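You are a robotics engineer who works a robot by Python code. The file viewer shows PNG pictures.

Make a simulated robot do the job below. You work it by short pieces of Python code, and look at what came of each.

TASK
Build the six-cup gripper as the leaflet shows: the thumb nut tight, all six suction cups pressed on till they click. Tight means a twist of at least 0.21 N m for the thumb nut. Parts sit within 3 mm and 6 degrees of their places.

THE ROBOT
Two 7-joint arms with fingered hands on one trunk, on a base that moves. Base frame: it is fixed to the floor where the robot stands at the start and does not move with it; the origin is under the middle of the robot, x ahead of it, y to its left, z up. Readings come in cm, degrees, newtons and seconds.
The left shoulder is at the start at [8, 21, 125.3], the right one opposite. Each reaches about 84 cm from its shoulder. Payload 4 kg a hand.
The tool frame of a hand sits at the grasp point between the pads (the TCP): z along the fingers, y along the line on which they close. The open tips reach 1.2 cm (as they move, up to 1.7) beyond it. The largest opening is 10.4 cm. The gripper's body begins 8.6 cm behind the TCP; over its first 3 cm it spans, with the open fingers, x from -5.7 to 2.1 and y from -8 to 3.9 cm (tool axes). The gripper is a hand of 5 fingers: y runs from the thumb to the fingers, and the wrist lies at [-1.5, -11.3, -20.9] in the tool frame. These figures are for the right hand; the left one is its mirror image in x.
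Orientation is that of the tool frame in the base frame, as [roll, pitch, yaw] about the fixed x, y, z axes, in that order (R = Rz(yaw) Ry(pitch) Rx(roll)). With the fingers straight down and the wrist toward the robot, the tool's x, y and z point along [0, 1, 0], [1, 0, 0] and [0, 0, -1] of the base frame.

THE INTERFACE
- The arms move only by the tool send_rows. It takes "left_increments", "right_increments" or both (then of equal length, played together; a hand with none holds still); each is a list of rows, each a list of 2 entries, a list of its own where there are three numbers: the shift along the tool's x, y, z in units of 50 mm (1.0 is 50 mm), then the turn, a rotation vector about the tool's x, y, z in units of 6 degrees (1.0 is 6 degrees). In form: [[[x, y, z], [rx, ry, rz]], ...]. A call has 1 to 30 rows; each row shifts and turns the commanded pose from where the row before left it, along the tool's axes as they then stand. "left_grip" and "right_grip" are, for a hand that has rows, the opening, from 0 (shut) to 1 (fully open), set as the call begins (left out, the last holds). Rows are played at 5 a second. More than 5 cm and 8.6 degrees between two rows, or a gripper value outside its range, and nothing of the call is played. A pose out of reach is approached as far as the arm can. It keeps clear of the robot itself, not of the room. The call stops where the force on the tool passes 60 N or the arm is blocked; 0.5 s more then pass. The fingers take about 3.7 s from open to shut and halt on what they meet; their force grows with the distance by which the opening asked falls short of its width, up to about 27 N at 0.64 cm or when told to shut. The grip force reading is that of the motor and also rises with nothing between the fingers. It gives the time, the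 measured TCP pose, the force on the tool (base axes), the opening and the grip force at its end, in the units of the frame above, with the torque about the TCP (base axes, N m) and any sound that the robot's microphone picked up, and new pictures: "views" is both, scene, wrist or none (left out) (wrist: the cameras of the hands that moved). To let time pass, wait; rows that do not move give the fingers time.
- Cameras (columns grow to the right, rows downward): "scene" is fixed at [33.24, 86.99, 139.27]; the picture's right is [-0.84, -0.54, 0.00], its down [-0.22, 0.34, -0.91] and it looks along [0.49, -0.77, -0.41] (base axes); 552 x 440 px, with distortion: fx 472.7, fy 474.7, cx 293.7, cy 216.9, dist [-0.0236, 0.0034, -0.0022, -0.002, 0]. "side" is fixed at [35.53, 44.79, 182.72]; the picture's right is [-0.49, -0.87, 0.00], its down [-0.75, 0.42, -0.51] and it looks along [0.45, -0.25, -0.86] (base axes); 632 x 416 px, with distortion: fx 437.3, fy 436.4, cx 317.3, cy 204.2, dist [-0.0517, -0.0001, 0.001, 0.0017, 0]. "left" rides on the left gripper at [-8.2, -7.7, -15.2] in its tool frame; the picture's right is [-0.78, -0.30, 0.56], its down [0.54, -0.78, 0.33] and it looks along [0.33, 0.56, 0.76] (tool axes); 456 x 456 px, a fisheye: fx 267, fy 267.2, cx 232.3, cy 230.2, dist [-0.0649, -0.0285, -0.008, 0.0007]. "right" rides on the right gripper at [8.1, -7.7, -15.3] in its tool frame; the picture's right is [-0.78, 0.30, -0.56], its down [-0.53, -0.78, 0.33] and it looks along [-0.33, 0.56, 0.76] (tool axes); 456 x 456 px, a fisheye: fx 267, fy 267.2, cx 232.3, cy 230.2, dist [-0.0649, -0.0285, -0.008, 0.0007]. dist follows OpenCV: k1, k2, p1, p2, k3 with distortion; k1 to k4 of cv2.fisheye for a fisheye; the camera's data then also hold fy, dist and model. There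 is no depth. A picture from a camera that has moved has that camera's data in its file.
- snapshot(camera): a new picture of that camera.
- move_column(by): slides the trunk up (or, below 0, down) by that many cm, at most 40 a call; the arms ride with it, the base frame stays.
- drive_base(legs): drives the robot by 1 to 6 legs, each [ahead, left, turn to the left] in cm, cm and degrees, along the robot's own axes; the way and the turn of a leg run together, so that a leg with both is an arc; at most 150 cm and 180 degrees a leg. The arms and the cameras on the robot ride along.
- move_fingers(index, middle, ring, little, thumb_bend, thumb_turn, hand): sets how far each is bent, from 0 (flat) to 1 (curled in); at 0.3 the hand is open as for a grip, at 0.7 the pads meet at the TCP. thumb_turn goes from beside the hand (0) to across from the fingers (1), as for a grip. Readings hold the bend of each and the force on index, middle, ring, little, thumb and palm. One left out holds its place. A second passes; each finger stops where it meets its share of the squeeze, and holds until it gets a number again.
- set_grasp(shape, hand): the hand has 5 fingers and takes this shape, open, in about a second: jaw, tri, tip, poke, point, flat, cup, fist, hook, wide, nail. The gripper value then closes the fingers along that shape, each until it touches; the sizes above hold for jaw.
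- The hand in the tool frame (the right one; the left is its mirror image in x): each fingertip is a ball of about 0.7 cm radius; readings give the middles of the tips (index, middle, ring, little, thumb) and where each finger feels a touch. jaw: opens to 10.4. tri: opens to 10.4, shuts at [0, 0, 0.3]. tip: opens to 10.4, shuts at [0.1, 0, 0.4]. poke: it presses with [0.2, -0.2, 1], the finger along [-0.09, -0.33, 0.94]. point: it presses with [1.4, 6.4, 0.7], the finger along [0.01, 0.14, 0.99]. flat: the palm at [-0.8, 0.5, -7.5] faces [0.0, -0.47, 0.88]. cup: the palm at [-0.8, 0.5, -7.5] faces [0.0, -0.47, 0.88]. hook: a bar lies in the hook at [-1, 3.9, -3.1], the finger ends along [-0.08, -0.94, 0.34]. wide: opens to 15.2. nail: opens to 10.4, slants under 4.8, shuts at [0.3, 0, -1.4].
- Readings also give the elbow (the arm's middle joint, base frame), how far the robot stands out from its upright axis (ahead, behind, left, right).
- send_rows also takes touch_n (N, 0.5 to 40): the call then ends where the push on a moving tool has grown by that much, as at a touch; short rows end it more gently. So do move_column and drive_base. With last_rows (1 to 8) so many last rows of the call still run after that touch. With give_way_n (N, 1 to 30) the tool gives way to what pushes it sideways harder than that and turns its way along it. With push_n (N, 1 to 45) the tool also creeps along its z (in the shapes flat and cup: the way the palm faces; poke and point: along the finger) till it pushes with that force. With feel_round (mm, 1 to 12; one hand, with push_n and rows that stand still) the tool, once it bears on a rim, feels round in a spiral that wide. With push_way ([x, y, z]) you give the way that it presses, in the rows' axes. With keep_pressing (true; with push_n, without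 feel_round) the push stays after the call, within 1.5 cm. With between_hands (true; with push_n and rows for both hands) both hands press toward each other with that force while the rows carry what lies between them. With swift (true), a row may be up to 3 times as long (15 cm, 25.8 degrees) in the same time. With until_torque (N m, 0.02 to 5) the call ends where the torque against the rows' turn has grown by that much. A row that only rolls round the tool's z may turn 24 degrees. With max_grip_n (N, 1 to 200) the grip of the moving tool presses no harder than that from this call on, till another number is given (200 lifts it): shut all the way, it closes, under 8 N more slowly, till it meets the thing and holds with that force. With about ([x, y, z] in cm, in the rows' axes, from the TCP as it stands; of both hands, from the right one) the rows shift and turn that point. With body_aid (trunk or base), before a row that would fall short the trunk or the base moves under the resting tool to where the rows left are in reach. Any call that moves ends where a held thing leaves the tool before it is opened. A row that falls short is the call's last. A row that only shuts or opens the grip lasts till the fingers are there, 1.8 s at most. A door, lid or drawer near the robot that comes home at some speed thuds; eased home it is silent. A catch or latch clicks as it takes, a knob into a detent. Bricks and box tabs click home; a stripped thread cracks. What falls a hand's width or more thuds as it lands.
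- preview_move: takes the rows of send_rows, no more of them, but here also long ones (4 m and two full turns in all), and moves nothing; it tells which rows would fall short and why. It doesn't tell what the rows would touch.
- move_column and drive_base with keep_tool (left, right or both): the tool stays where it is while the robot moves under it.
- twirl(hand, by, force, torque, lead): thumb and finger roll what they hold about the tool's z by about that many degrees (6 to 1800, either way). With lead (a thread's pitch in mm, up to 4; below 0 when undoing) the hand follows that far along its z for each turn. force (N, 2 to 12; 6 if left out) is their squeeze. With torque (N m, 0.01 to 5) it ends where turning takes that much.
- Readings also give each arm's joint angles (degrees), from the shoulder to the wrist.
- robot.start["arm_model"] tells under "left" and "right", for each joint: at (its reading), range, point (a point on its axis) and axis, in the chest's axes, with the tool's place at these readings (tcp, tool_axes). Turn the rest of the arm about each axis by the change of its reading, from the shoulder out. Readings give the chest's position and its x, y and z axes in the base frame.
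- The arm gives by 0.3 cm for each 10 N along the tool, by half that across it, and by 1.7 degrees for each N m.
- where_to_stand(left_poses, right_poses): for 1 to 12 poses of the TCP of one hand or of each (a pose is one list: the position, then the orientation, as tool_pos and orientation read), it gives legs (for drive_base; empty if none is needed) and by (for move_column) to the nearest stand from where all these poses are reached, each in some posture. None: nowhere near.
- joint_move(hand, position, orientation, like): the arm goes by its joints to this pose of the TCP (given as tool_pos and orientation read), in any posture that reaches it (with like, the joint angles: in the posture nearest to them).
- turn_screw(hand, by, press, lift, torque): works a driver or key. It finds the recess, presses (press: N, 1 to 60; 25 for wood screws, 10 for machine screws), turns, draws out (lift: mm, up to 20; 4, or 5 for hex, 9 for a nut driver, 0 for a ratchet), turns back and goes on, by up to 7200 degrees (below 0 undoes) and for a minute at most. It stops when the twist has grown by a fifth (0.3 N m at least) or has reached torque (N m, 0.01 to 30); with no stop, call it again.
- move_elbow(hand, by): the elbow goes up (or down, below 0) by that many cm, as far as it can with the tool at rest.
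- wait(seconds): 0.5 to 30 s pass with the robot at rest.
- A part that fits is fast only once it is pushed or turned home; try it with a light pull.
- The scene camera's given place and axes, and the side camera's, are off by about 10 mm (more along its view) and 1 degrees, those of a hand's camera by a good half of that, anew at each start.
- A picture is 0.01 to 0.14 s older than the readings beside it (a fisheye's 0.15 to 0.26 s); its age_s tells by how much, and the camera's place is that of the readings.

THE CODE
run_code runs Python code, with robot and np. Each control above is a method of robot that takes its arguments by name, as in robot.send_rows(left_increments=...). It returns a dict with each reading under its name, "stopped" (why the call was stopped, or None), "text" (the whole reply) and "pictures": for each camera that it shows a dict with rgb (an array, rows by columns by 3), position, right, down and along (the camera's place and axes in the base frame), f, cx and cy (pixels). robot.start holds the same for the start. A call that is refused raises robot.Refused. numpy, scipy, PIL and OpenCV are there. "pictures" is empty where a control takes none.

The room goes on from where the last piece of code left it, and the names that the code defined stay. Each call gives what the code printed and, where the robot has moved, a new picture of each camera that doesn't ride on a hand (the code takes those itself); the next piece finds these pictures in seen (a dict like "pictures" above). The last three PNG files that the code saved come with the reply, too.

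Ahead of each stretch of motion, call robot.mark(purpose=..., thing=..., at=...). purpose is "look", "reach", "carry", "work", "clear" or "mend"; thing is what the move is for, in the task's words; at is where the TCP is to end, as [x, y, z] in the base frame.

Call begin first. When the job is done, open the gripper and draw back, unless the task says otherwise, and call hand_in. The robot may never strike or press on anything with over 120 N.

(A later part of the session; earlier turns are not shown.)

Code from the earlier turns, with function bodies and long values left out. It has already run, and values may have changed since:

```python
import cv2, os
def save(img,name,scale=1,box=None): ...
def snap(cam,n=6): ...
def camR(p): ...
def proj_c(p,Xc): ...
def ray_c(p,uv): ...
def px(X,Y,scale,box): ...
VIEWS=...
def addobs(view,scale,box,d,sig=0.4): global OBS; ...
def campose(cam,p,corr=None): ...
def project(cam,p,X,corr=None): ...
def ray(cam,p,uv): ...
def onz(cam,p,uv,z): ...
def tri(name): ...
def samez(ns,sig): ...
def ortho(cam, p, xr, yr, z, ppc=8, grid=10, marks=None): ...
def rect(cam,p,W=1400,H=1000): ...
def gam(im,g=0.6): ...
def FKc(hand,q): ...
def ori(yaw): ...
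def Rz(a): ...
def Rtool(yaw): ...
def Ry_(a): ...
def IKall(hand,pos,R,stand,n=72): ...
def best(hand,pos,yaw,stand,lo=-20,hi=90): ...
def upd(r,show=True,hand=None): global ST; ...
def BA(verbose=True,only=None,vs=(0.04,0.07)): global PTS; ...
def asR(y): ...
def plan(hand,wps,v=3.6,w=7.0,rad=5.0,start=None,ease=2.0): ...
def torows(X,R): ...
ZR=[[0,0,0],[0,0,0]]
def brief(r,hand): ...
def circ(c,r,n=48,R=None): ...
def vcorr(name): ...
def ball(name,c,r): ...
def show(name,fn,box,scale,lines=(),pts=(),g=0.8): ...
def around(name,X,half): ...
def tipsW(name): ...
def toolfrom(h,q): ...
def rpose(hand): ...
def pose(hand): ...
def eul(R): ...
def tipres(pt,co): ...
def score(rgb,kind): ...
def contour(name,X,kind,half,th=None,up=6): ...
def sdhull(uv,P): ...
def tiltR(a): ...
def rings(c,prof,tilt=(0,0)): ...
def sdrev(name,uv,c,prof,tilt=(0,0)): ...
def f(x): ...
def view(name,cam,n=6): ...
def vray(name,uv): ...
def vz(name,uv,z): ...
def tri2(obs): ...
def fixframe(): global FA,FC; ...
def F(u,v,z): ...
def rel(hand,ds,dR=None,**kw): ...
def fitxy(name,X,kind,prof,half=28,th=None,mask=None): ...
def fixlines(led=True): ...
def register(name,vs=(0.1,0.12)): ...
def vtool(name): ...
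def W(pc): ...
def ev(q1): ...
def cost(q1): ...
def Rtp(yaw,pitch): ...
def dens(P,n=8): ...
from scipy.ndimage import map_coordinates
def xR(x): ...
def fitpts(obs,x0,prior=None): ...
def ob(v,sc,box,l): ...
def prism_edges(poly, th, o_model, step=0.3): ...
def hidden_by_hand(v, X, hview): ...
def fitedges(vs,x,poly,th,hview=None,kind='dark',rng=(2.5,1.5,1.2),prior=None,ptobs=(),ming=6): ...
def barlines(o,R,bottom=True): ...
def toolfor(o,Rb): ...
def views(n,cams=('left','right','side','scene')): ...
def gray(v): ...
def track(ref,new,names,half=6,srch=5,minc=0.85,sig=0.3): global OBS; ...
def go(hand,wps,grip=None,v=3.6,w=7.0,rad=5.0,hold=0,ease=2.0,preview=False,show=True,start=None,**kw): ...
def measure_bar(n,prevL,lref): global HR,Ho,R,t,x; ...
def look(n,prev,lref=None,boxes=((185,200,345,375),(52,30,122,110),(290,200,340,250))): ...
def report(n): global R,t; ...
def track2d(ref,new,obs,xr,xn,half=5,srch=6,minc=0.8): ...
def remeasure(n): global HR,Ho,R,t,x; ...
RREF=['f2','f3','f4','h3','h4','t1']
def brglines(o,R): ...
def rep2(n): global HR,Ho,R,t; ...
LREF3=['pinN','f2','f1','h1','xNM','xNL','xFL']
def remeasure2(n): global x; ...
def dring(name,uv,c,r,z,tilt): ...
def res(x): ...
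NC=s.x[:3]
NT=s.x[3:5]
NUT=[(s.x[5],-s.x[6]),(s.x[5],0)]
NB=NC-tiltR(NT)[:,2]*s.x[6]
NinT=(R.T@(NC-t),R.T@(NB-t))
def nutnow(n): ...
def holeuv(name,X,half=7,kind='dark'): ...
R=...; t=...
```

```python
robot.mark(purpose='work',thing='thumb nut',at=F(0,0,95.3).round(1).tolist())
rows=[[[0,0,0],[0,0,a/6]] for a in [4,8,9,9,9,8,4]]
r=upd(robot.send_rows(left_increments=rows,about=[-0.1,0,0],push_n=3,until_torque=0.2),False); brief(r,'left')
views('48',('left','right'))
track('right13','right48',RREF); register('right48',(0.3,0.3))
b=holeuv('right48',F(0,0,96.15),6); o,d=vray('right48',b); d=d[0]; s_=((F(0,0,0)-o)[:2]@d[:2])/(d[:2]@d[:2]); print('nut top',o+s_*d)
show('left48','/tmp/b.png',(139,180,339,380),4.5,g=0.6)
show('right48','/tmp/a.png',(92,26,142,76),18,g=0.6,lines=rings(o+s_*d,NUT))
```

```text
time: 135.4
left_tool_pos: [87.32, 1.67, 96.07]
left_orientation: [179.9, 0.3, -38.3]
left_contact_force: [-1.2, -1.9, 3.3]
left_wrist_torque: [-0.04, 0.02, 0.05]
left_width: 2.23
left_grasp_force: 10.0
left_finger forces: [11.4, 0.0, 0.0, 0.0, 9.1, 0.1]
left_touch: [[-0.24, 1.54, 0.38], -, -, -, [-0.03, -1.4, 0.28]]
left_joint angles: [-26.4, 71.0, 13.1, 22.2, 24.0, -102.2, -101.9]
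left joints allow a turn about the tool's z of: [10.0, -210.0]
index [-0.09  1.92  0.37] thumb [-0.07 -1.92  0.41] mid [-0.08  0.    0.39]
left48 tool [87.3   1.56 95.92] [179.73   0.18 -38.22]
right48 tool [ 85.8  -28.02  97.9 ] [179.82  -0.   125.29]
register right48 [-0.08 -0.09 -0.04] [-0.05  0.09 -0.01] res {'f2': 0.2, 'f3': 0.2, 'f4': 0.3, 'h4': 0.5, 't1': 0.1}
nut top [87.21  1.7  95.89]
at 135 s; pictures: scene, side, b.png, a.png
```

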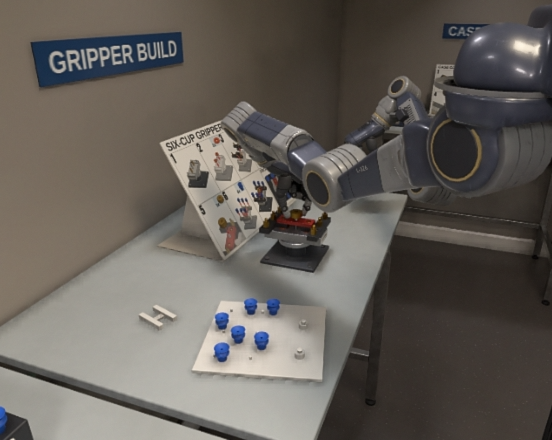

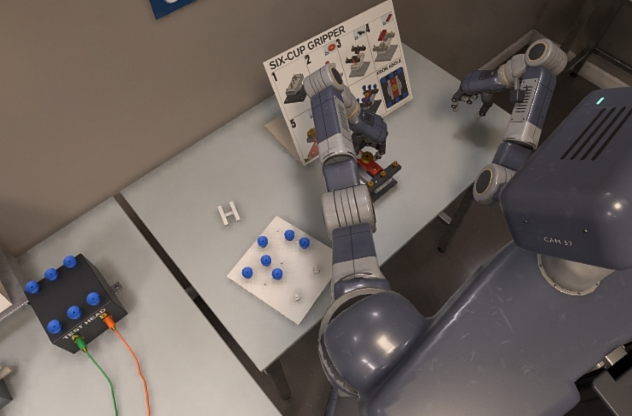

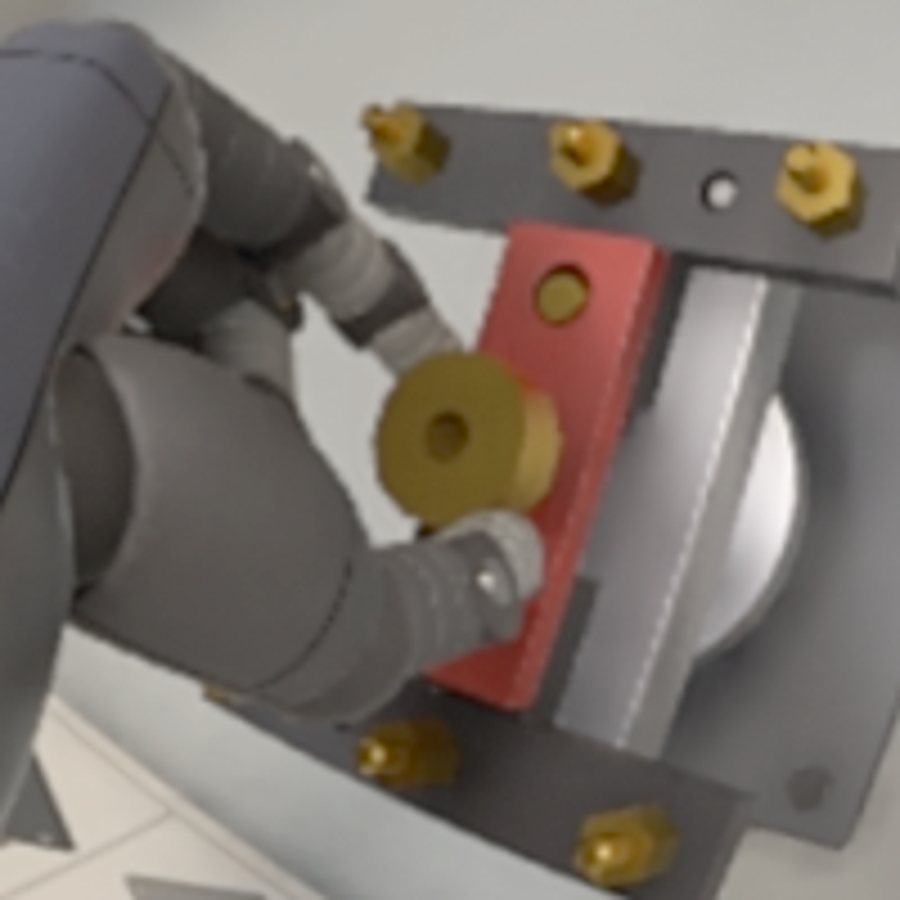

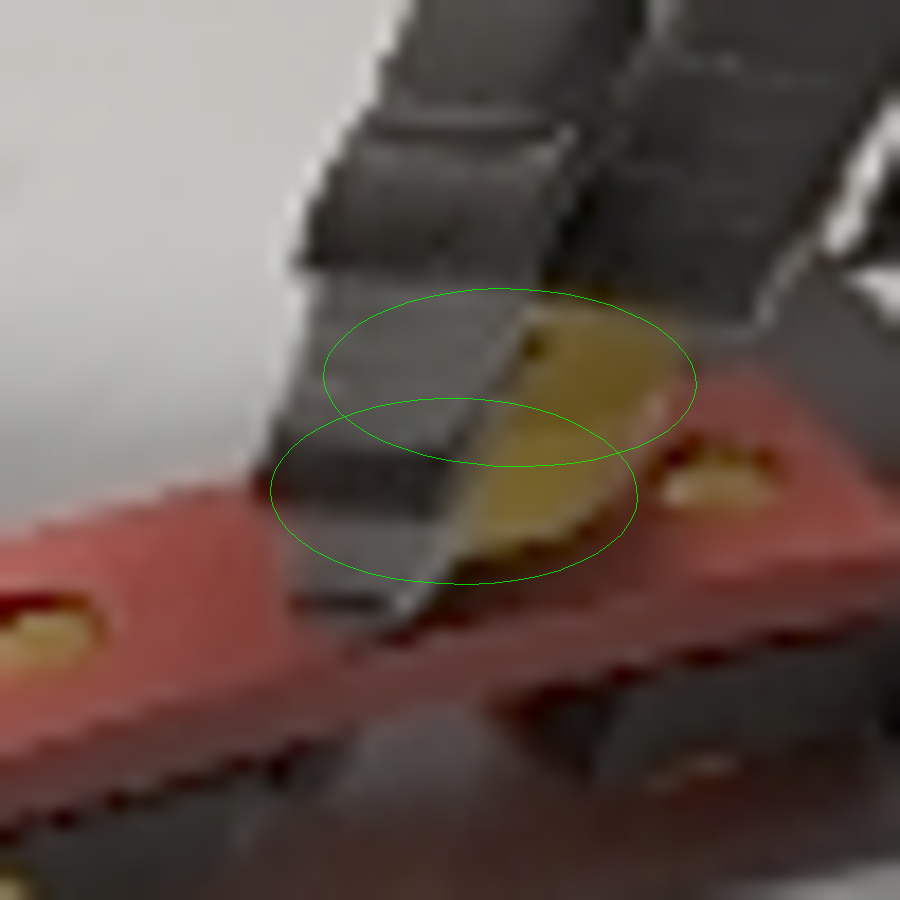

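```python
rows=[[[0,0,-0.09/5],[0,0,0]]]*3+[ZR]*3
r=upd(robot.send_rows(left_increments=rows),False); brief(r,'left')
views('49',('left','right'))
for n in ['48','49']:
    t,R=vtool('left'+n); print(n,holeuv('left'+n,t+R@np.array([-0.1,0,-0.07]),9))
show('left49','/tmp/b.png',(139,180,339,380),4.5,g=0.6)
show('right49','/tmp/a.png',(92,26,142,76),18,g=0.6,lines=rings(F(0,0,96.14),NUT))
```

```text
time: 136.6
left_tool_pos: [87.25, 1.64, 96.17]
left_orientation: [179.9, 0.2, -38.2]
left_contact_force: [-1.0, -1.5, -1.7]
left_mean force: [-1.63, -2.31, -1.99]
left_wrist_torque: [-0.04, 0.02, 0.06]
left_width: 2.12
left_grasp_force: 9.8
left_finger forces: [10.9, 0.1, 0.0, 0.0, 8.3, 0.1]
left_touch: [[-0.19, 1.53, 0.58], -, -, -, [0.02, -1.4, 0.29]]
left_joint angles: [-26.6, 70.7, 13.1, 23.0, 23.9, -102.5, -101.6]
left joints allow a turn about the tool's z of: [10.0, -210.0]
index [-0.12  1.86  0.48] thumb [-0.07 -1.92  0.41] mid [-0.1  -0.03  0.44]
left49 tool [87.22  1.71 96.05] [179.81   0.29 -38.04]
right49 tool [ 85.81 -28.    97.92] [179.83   0.   125.29]
48 [237.82 276.07]
49 [237.74 276.74]
at 137 s; pictures: scene, side, b.png, a.png
```

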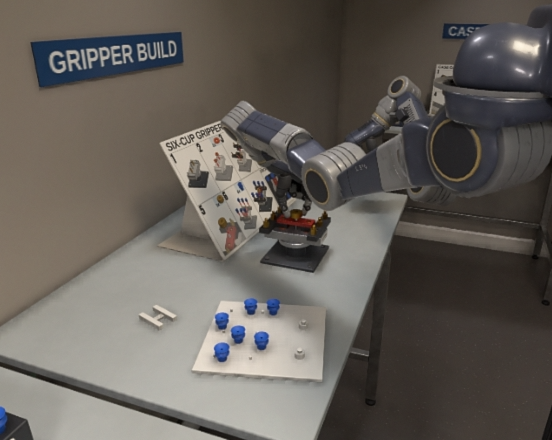

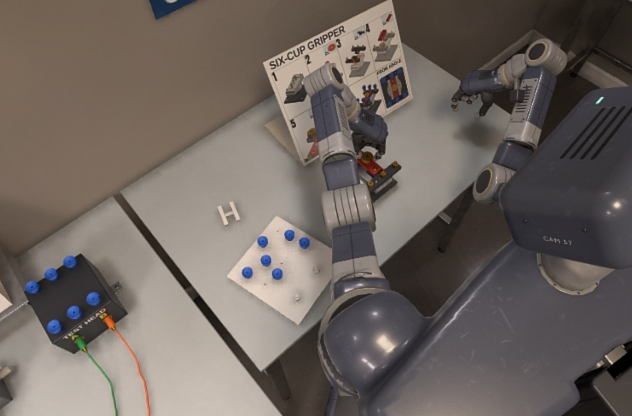

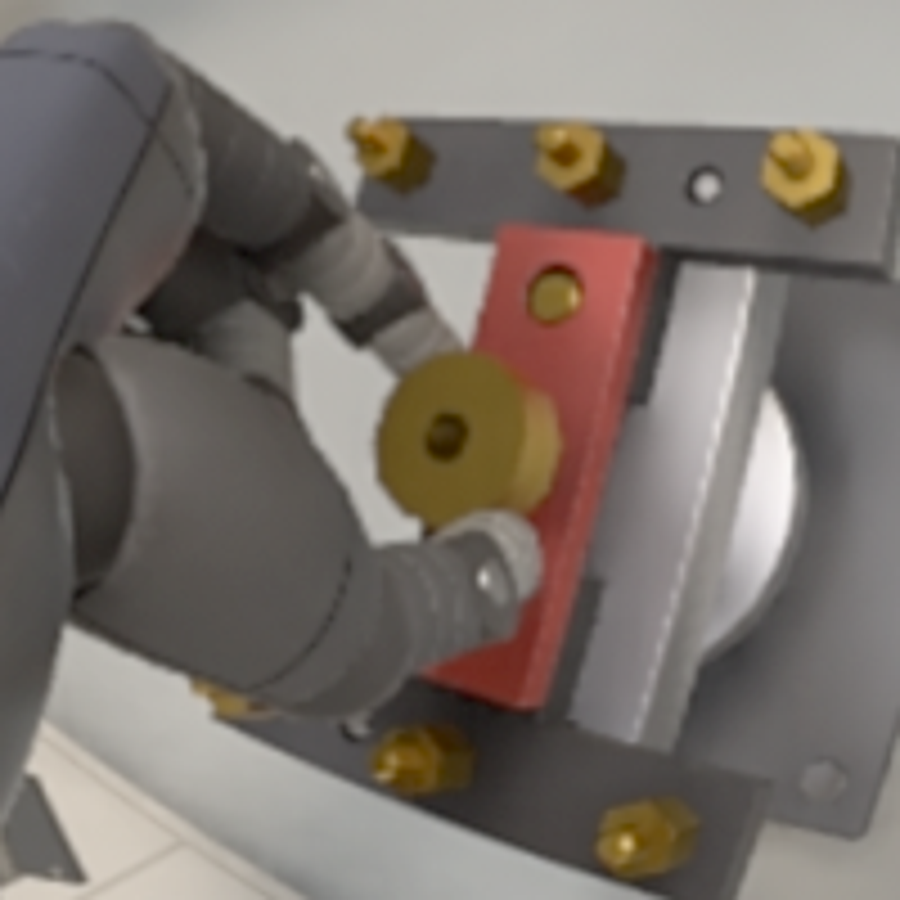

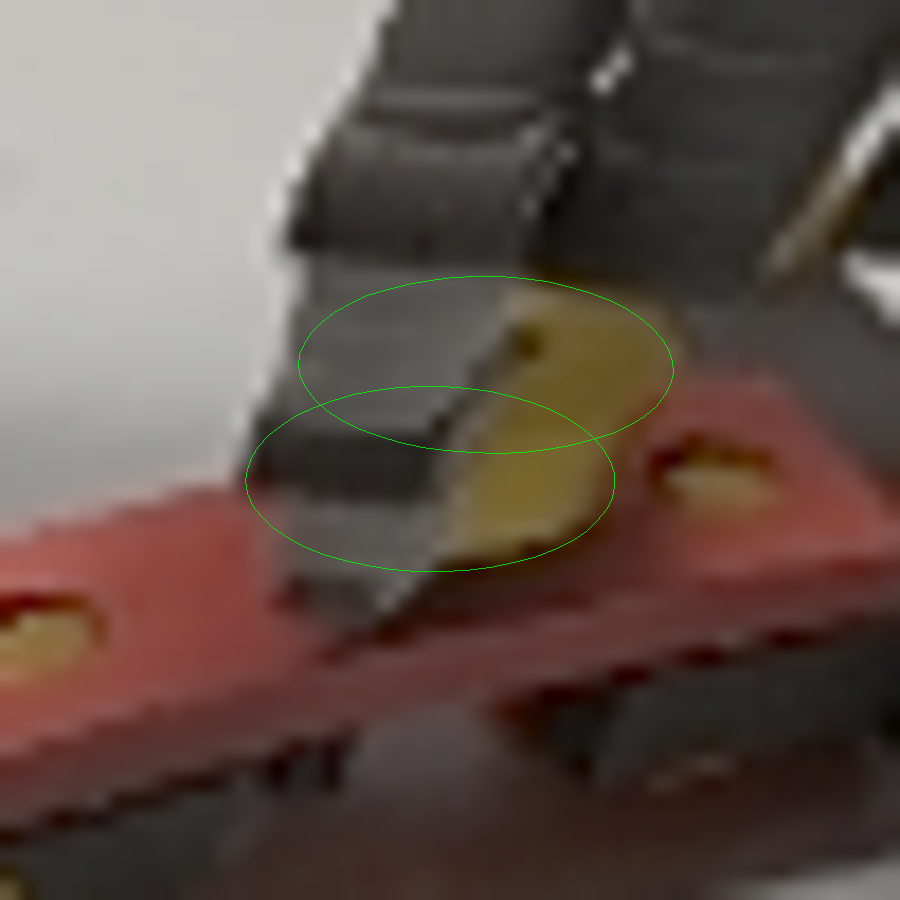

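```python
rows=[[[0,0,0.08/5],[0,0,0]]]*2+[ZR]+[[[0,0,0.01/5],[0,0,-a/6]] for a in [5,10,12,11,9,4]]
r=upd(robot.send_rows(left_increments=rows,about=[-0.1,0,0],left_grip=0.36),False); brief(r,'left')
def nutnow(n):
    views(n,('left','right'))
    track('right13','right'+n,RREF); register('right'+n,(0.3,0.3))
    track('left34','left'+n,LREF3); register('left'+n)
    t,R=vtool('left'+n); c=np.r_[F(0,0,0)[:2],t[2]]
    a=holeuv('left'+n,c,9); b=holeuv('right'+n,c,6)
    c=tri2([('left'+n,a,1),('right'+n,b,1)]); print('tool',t,'nut top',c,'in tool',R.T@(c-t))
    show('left'+n,'/tmp/b.png',(139,180,339,380),4.5,g=0.6,lines=rings(c,NUT))
    show('right'+n,'/tmp/a.png',(82,16,152,86),13,g=0.6,lines=rings(c,NUT)[1:])
    return c
c50=nutnow('50')
```

```text
time: 139.8
left_tool_pos: [87.14, 1.78, 96.12]
left_orientation: [180.0, -0.1, 13.0]
left_contact_force: [0.2, -1.0, 0.4]
left_wrist_torque: [-0.02, -0.01, 0.0]
left_width: 3.9
left_grasp_force: 0.1
left_finger forces: [0.0, 0.0, 0.1, 0.1, 0.1, 0.1]
left_joint angles: [-35.3, 48.5, 19.5, 65.9, 16.1, -91.4, -54.4]
left joints allow a turn about the tool's z of: [60.0, -160.0]
index [-0.06  2.61  0.42] thumb [ 0.02 -2.58  0.3 ] mid [-0.02  0.01  0.36]
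left50 tool [87.34  1.9  95.93] [-179.94    0.05   13.03]
right50 tool [ 85.82 -27.98  97.91] [179.84   0.   125.3 ]
register right50 [-0.07 -0.13 -0.03] [-0.01  0.05 -0.06] res {'f2': 0.1, 'f3': 0.2, 'f4': 0.3, 'h4': 0.4, 't1': 0.1}
register left50 [-0.26  0.    0.12] [ 0.04 -0.02 -0.02] res {'pinN': 0.2, 'f2': 0.2, 'f1': 0.2, 'h1': 0.1, 'xNM': 0.7, 'xNL': 0.1, 'xFL': 0.3}
res [0.13, 0.08]
tool [87.09  1.89 96.06] nut top [87.    1.79 96.15] in tool [-0.11  0.08 -0.09]
at 140 s; pictures: scene, side, b.png, a.png
```

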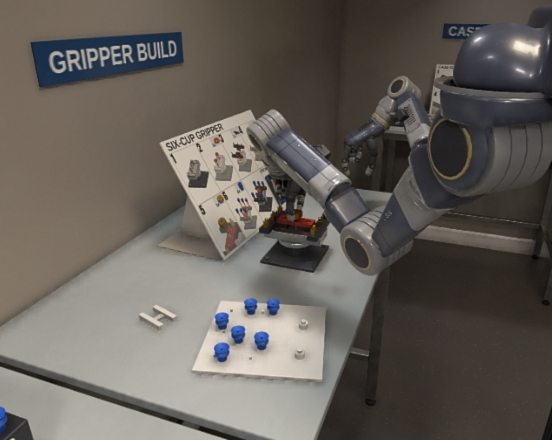

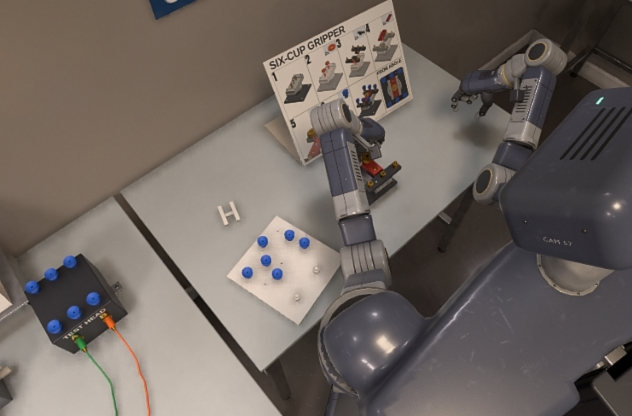

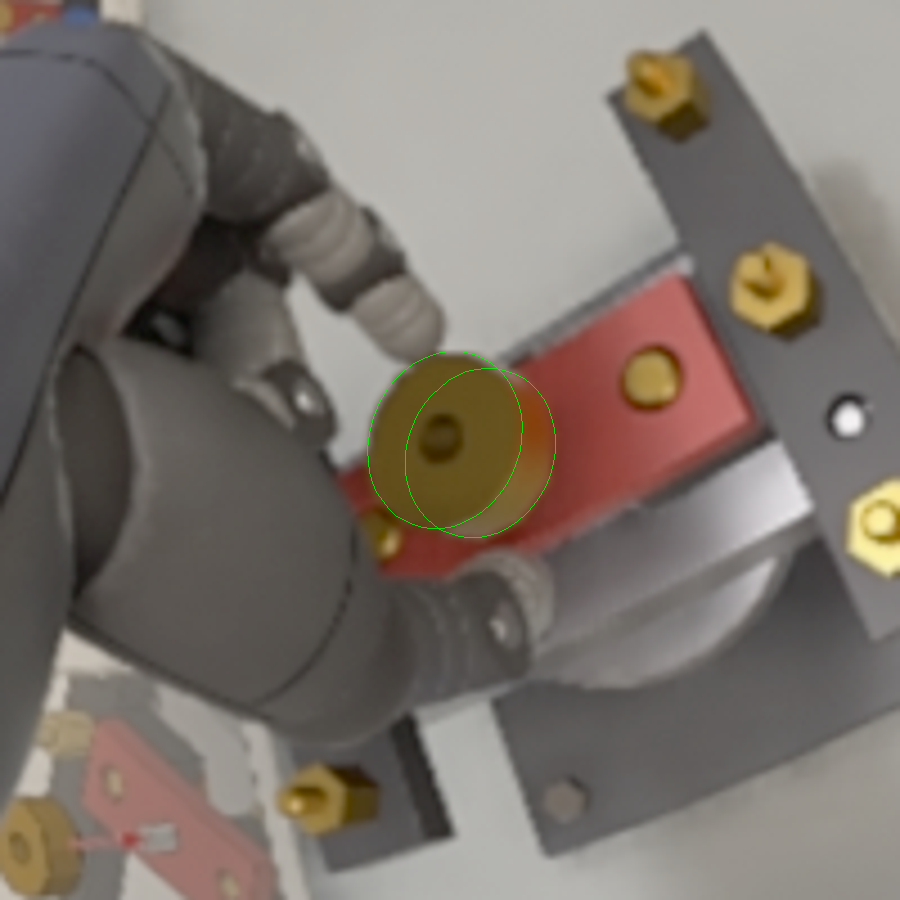

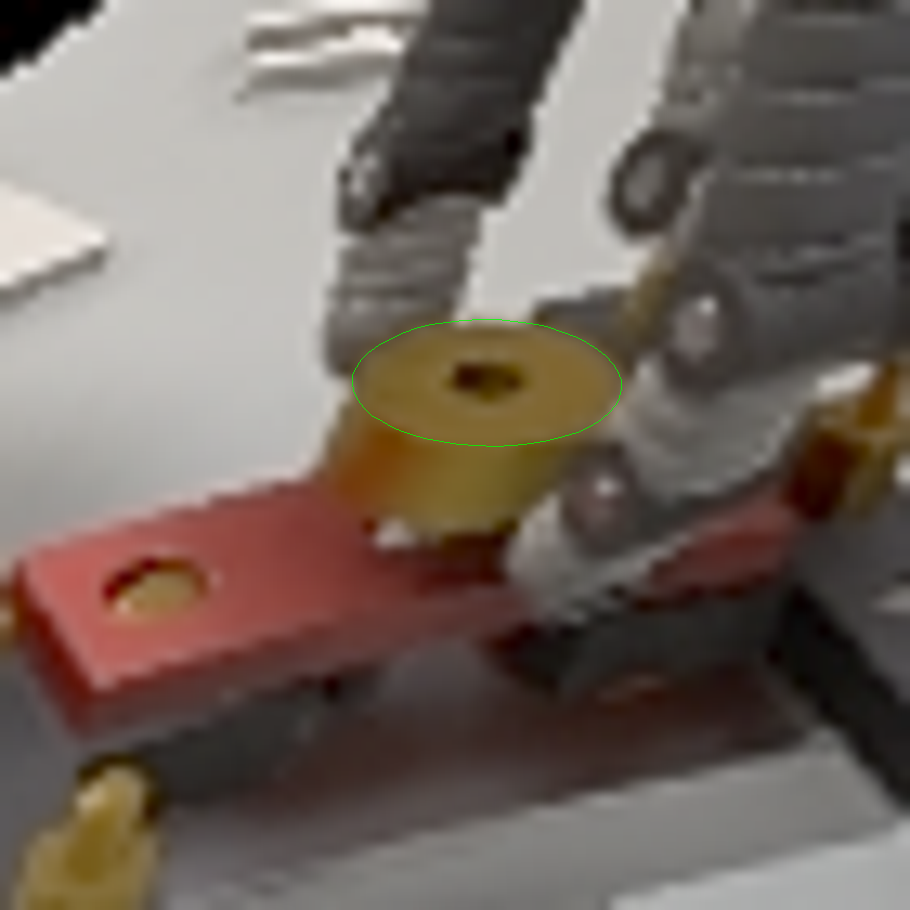

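```python
r=upd(robot.twirl(hand='left',by=720,lead=1.25,torque=0.27),False); brief(r,'left')
c51=nutnow('51')
```

```text
time: 182.2
left_tool_pos: [87.2, 1.83, 95.69]
left_orientation: [-179.8, 0.0, 12.7]
left_contact_force: [-0.1, -0.1, -0.1]
left_mean force: [-0.53, 0.4, 0.09]
left_wrist_torque: [0.0, 0.01, 0.02]
left_width: 3.36
left_grasp_force: 0.0
left_finger forces: [0.1, 0.1, 0.0, 0.1, 0.1, 0.0]
left_joint angles: [-35.2, 48.4, 19.5, 65.6, 16.2, -91.1, -54.6]
fingers rolled: 719.0
strokes: 20
index [0.04 2.34 0.2 ] thumb [ 0.05 -2.35  0.29] mid [ 0.04 -0.01  0.24]
left51 tool [87.37  1.9  95.7 ] [-179.98   -0.01   12.91]
right51 tool [ 85.81 -27.98  97.92] [179.84   0.01 125.3 ]
register right51 [-0.05 -0.12 -0.05] [-0.01  0.07 -0.03] res {'f2': 0.1, 'f3': 0.2, 'f4': 0.3, 'h4': 0.5, 't1': 0.0}
register left51 [-0.22 -0.    0.11] [0.   0.   0.03] res {'pinN': 0.2, 'f2': 0.2, 'f1': 0.1, 'h1': 0.4, 'xNM': 0.7, 'xNL': 0.1, 'xFL': 0.1}
res [0.42, 0.24]
tool [87.14  1.9  95.81] nut top [86.97  1.67 95.92] in tool [-0.22  0.18 -0.11]
at 182 s; pictures: scene, side, b.png, a.png
```

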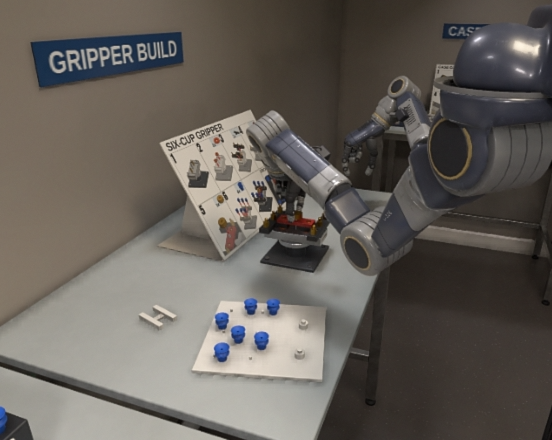

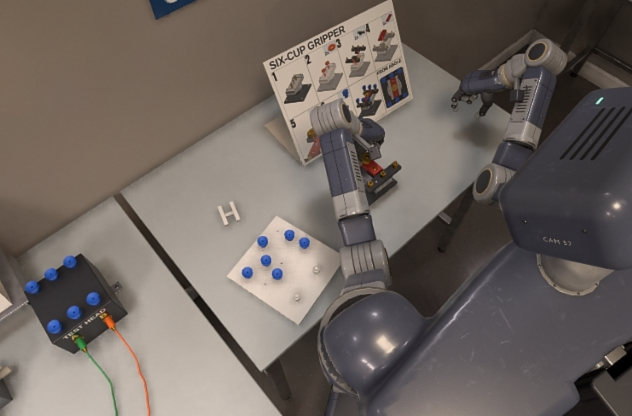

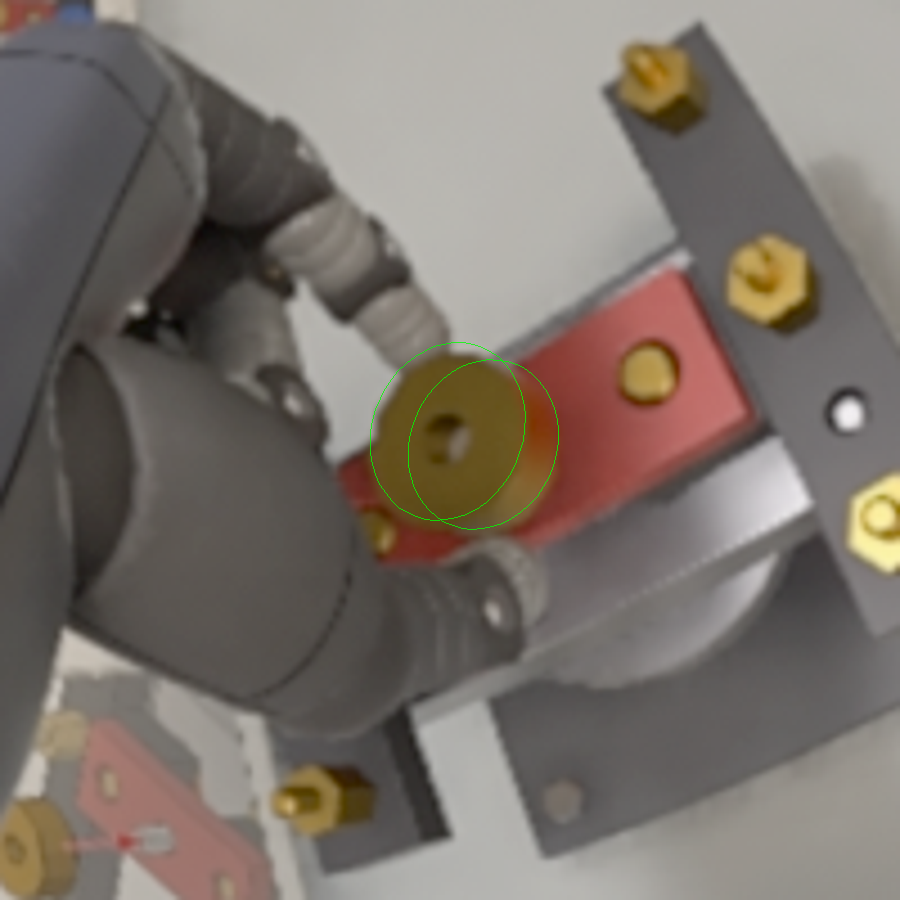

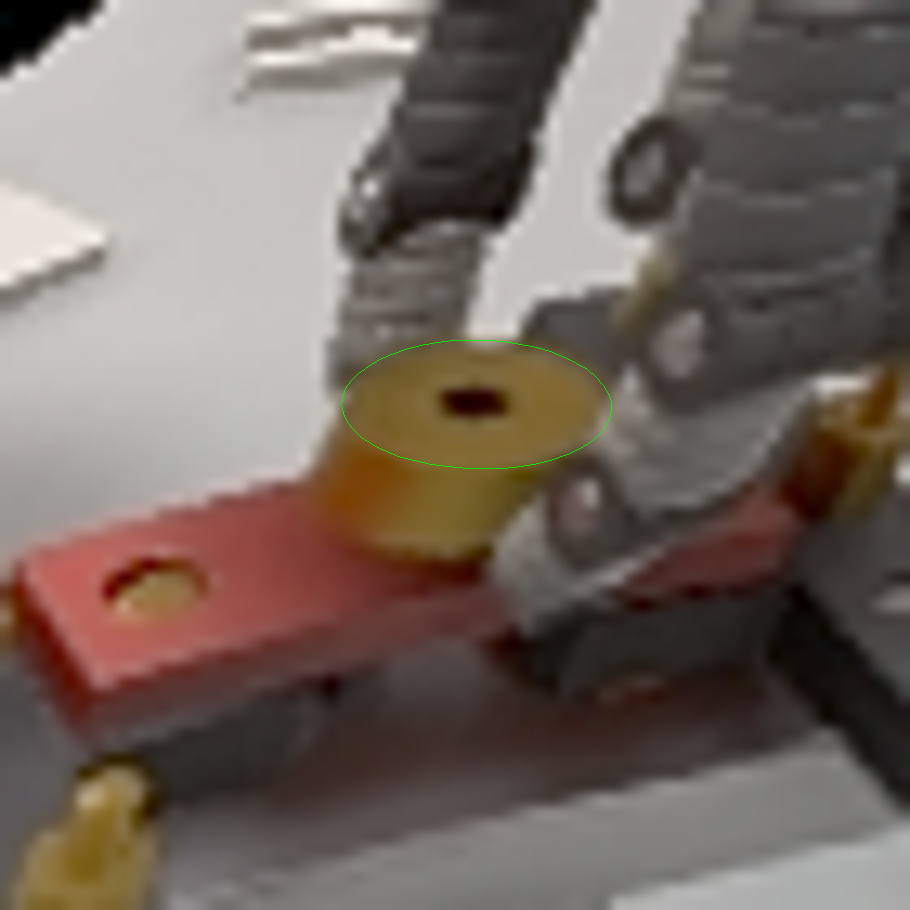

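```python
def nutz(n):
    views(n,('left','right'))
    track('right13','right'+n,RREF); register('right'+n,(0.3,0.3))
    track('left34','left'+n,LREF3); register('left'+n)
    t,R=vtool('left'+n); c=np.r_[F(0,0,0)[:2],t[2]]
    b=holeuv('right'+n,c,6); o,d=vray('right'+n,b); d=d[0]; s_=((F(0,0,0)-o)[:2]@d[:2])/(d[:2]@d[:2]); c=o+s_*d
    print('tool',t,'nut top',c,'in tool',R.T@(c-t))
    show('left'+n,'/tmp/b.png',(139,180,339,380),4.5,g=0.6,lines=rings(c,NUT))
    show('right'+n,'/tmp/a.png',(82,16,152,86),13,g=0.6,lines=rings(c,NUT)[1:])
    return c
r=upd(robot.twirl(hand='left',by=1080,lead=1.25,torque=0.27),False); brief(r,'left')
c52=nutz('52')
```

```text
time: 249.2
left_tool_pos: [85.47, 2.03, 95.71]
left_orientation: [-179.3, -0.2, -19.2]
left_contact_force: [-0.2, 0.1, 0.9]
left_mean force: [-1.0, 1.2, 0.38]
left_wrist_torque: [0.02, 0.03, 0.0]
left_width: 3.03
left_grasp_force: 0.1
left_finger forces: [1.1, 0.0, 0.0, 0.0, 0.0, 0.0]
left_touch: [[-0.33, 2.41, 1.14], -, -, -, -]
left_joint angles: [-22.9, 55.3, -2.0, 50.8, 38.4, -99.5, -76.4]
fingers rolled: 715.0
strokes: 18
index [-0.03  2.19  0.39] thumb [ 0.05 -2.33  0.24] mid [ 0.01 -0.07  0.32]
left52 tool [85.5   2.22 95.62] [-179.32   -0.29  -19.06]
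right52 tool [ 85.81 -27.98  97.91] [179.84   0.01 125.3 ]
register right52 [-0.06 -0.11 -0.04] [-0.03  0.07 -0.03] res {'f2': 0.1, 'f3': 0.2, 'f4': 0.3, 'h4': 0.5, 't1': 0.0}
register left52 [-0.13 -0.03  0.02] [ 0.03 -0.04 -0.  ] res {'pinN': 0.3, 'f2': 0.6, 'f1': 1.1, 'h1': 0.9}
tool [85.37  2.17 95.65] nut top [86.52  2.   96.15] in tool [ 1.15 -0.22 -0.49]
at 249 s; pictures: scene, side, b.png, a.png
```

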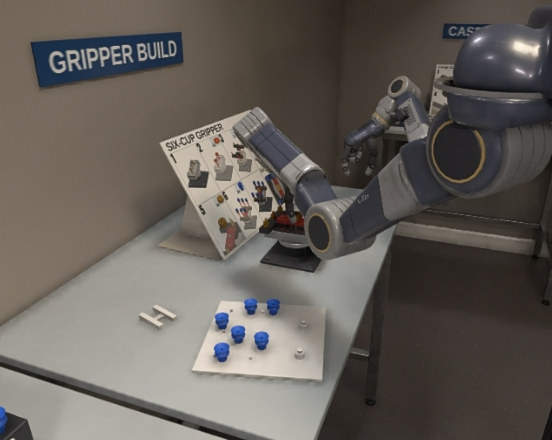

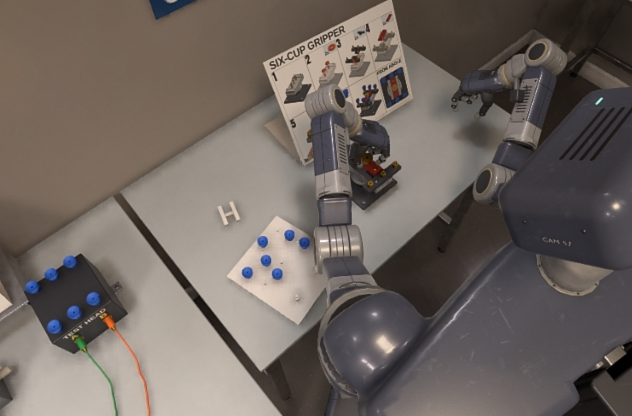

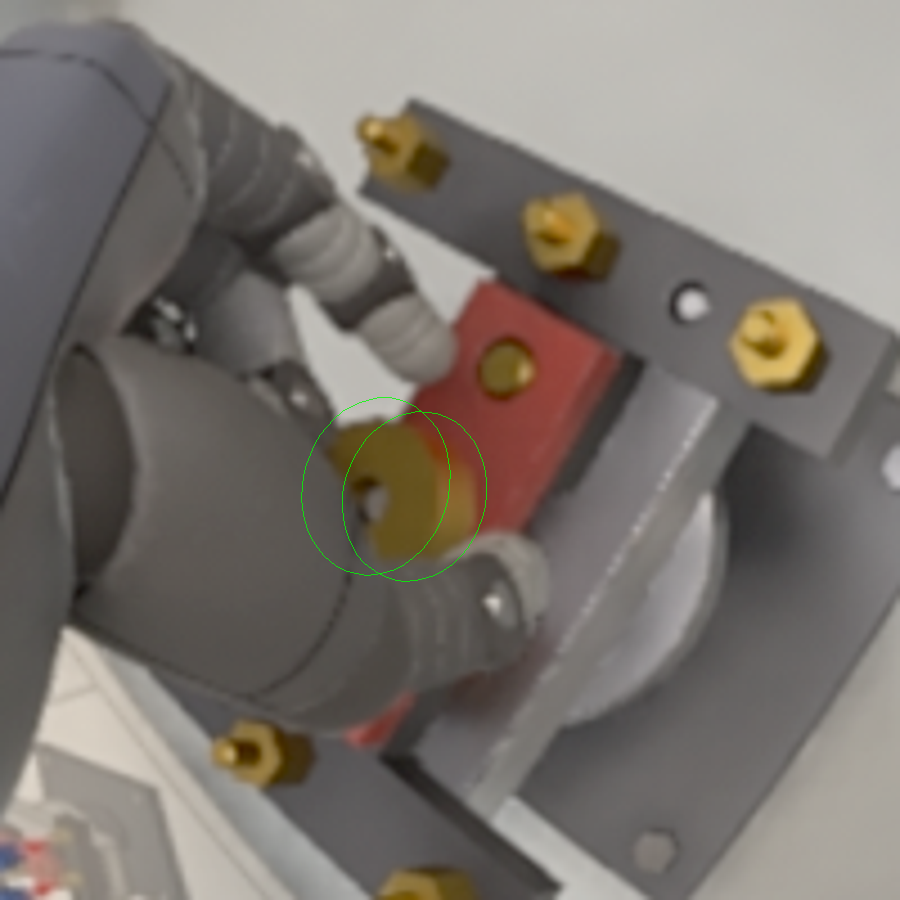

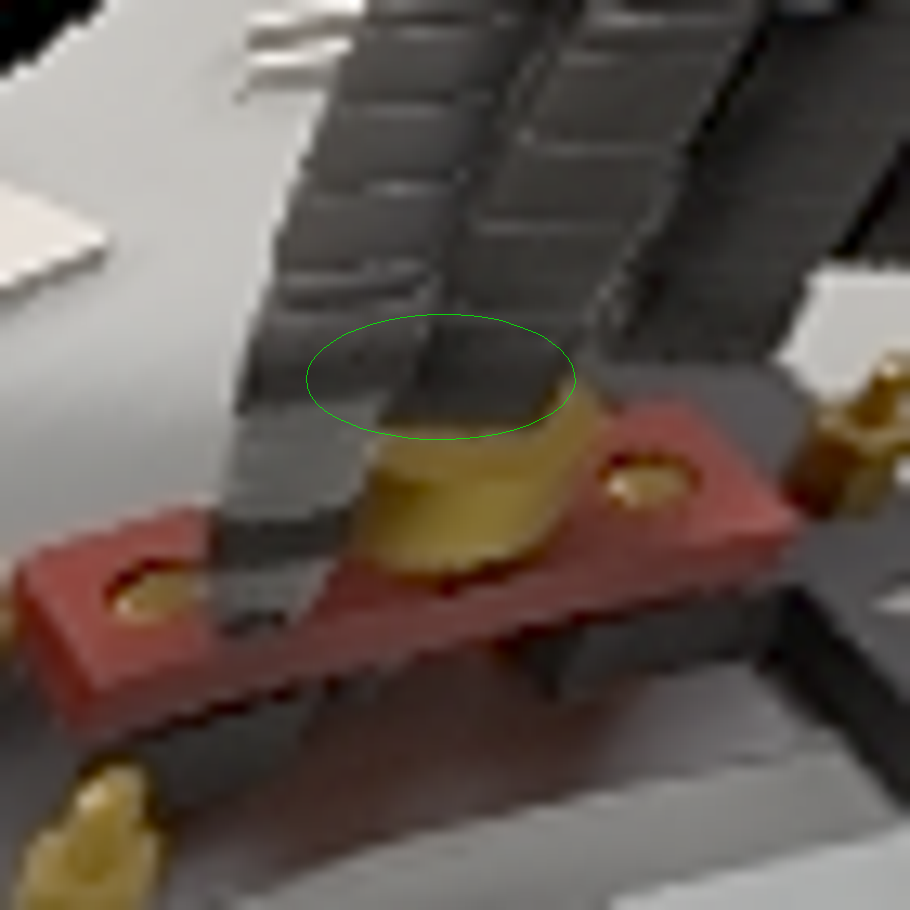

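```python
print(r['text']); print(r['stopped'])
show('right52','/tmp/a.png',(82,16,152,86),13,g=0.6,lines=rings(F(0,0,95.65),NUT))
show('left52','/tmp/b.png',(169,230,289,350),7.5,g=0.6,lines=rings(F(0,0,95.65),NUT))
show('right52','/tmp/c.png',(42,18,182,118),7)
```

```text
time: 249.2
left_tool_pos: [85.47, 2.03, 95.71]
left_orientation: [-179.3, -0.2, -19.2]
left_contact_force: [-0.2, 0.1, 0.9]
left_mean force: [-1.0, 1.2, 0.38]
left_wrist_torque: [0.02, 0.03, 0.0]
left_width: 3.03
left_grasp_force: 0.1
left_shape: tip
left_bend: [0.58, 0.93, 0.95, 0.96, 0.59, 1.0]
left_finger forces: [1.1, 0.0, 0.0, 0.0, 0.0, 0.0]
left_fingertips: [[-0.03, 2.19, 0.39], [0.86, -0.39, -4.69], [2.58, -0.69, -5.52], [3.68, -0.81, -6.16], [0.05, -2.33, 0.24]]
left_touch: [[-0.33, 2.41, 1.14], -, -, -, -]
left_joint angles: [-22.9, 55.3, -2.0, 50.8, 38.4, -99.5, -76.4]
left_elbow: [64.45, 23.82, 106.57]
right_tool_pos: [85.91, -28.1, 98.1]
right_orientation: [180.0, 0.1, 125.2]
right_contact_force: [-0.1, -0.1, 0.1]
right_mean force: [-0.08, 0.01, 0.04]
right_wrist_torque: [0.01, 0.01, -0.02]
right_width: 4.25
right_grasp_force: 0.0
right_shape: tip
right_bend: [0.53, 0.93, 0.95, 0.96, 0.53, 1.0]
right_finger forces: [0.1, 0.0, 0.0, 0.0, 0.0, 0.0]
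right_fingertips: [[-0.02, 2.81, 0.43], [-0.91, -0.34, -4.75], [-2.51, -0.64, -5.69], [-3.62, -0.77, -6.28], [-0.09, -2.88, 0.36]]
right_joint angles: [23.4, 45.0, 23.6, 78.0, 21.0, -109.9, -67.9]
right_elbow: [61.22, -15.84, 102.75]
trunk travel left (down, up): [-62.9, 21.1]
robot x, y, heading: [34.58, 12.05, 0.0]
stands out: [61.1, 27.0, 29.3, 53.9]
chest position: [34.93, 11.94, 125.34]
chest axes: [[1.0, 0.0005, -0.0029], [-0.0005, 1.0, 0.0012], [0.0029, -0.0012, 1.0]]
fingers rolled: 715.0
strokes: 18
None
at 249 s; pictures: a.png, b.png, c.png
```

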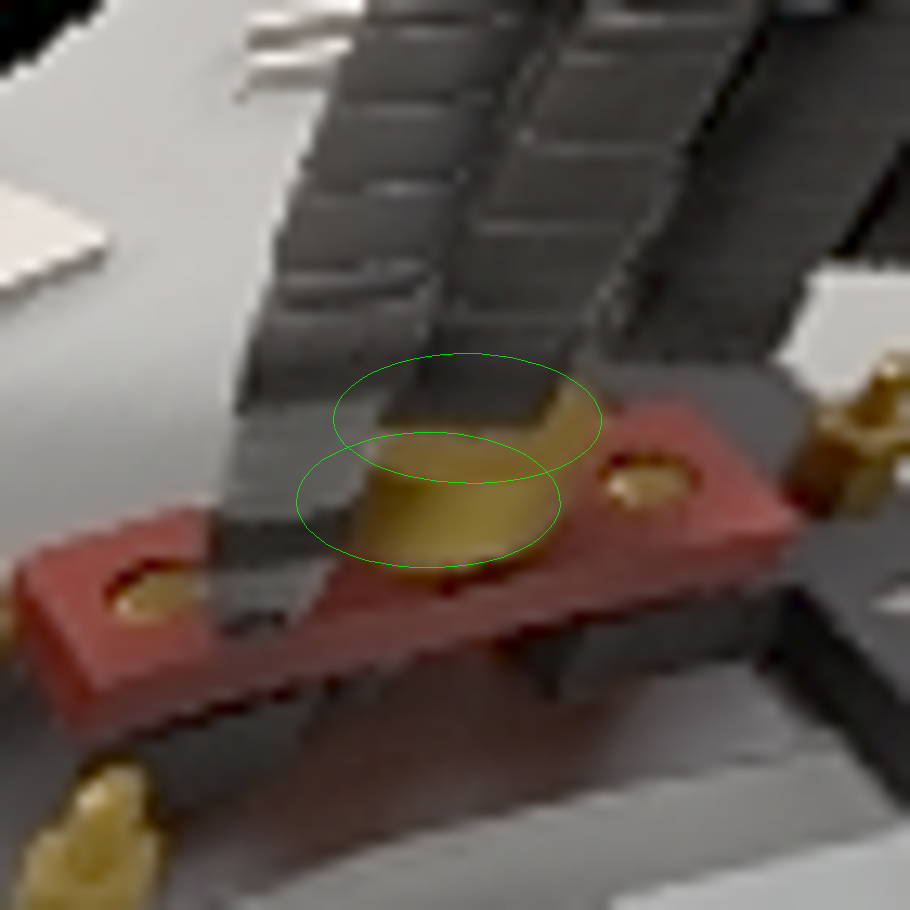

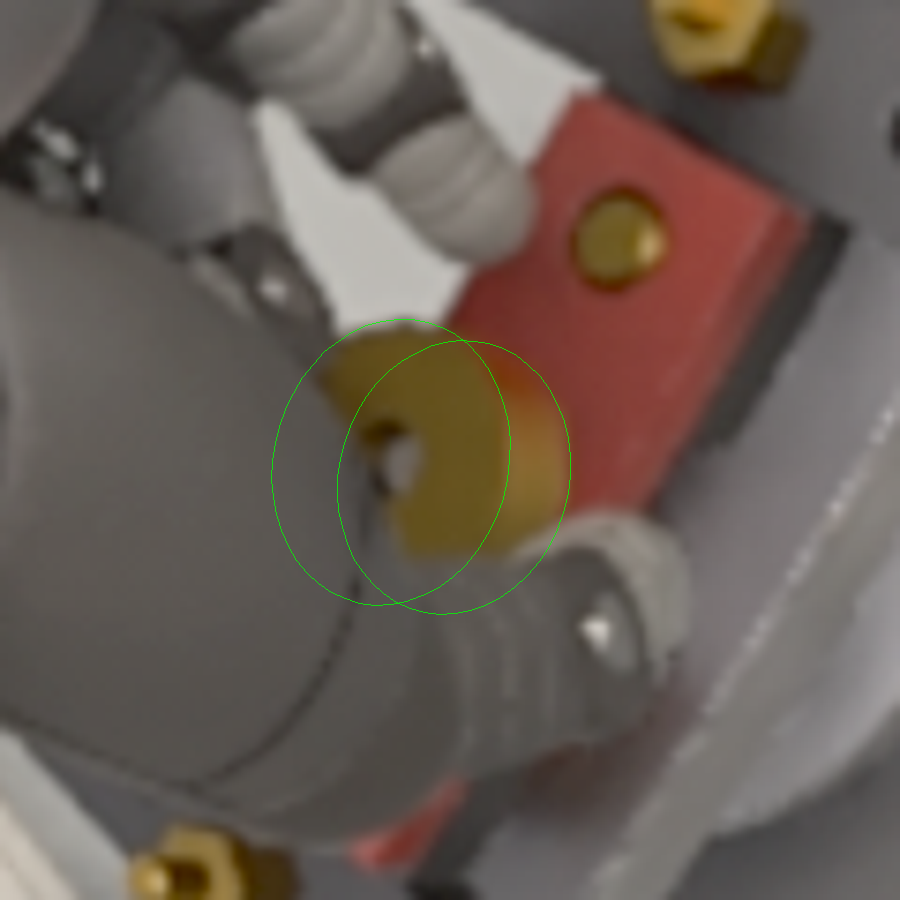

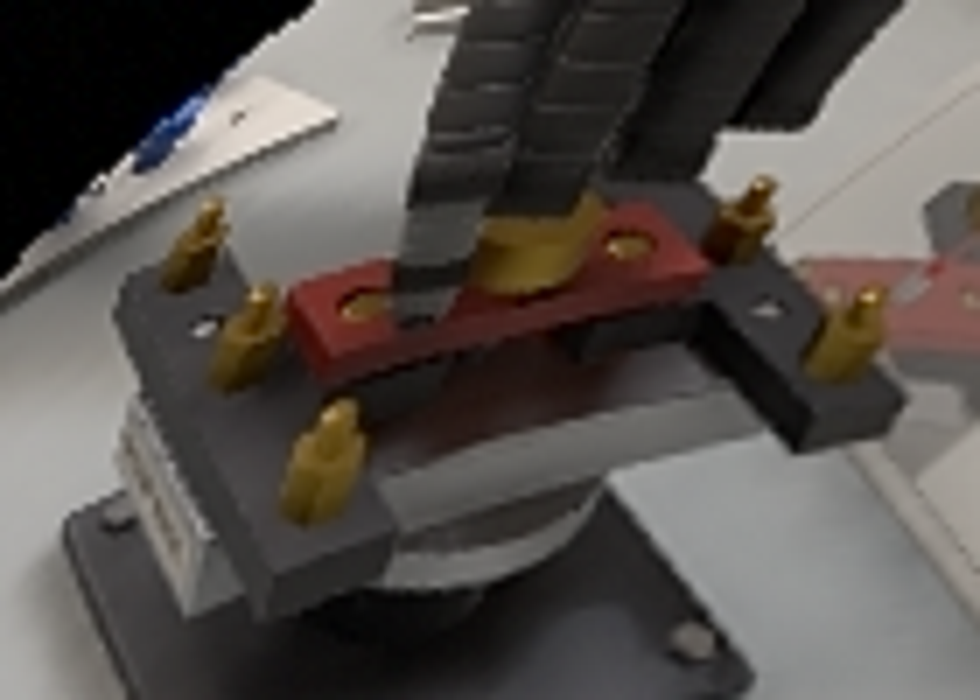

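```python
def toF(P):
    d=np.array(P)[:2]-F(0,0,0)[:2]; a=np.radians(FA); return np.array([d@[np.cos(a),np.sin(a)],d@[-np.sin(a),np.cos(a)],P[2]])
A=tri2([('left51',px(678,268,4.5,(139,180)),1),('right51',px(100,688,13,(82,16)),1)]); print(toF(A))
A=tri2([('left51',px(750,412,4.5,(139,180)),1),('right51',px(20,555,13,(82,16)),1)]); print(toF(A))
box=lambda z,hu=4.4,hv=1.3:[F(a*hu,b*hv,z) for a,b in [(-1,-1),(1,-1),(1,1),(-1,1),(-1,-1)]]
def dens(L,n=12): L=np.array(L); return np.concatenate([np.linspace(L[i],L[i+1],n) for i in range(len(L)-1)])
show('right52','/tmp/a.png',(76,30,152,86),13,g=0.6,lines=[dens(box(94.1))])
show('right44','/tmp/b.png',(76,30,152,86),13,g=0.6)
show('scene45','/tmp/c.png',around('scene45',F(0,0,94),40),12,g=0.6)
```

```text
res [0.57, 0.35]
[-4.22 -1.39 94.06]
res [0.86, 0.47]
[-4.24  1.52 94.13]
at 249 s; pictures: a.png, b.png, c.png
```

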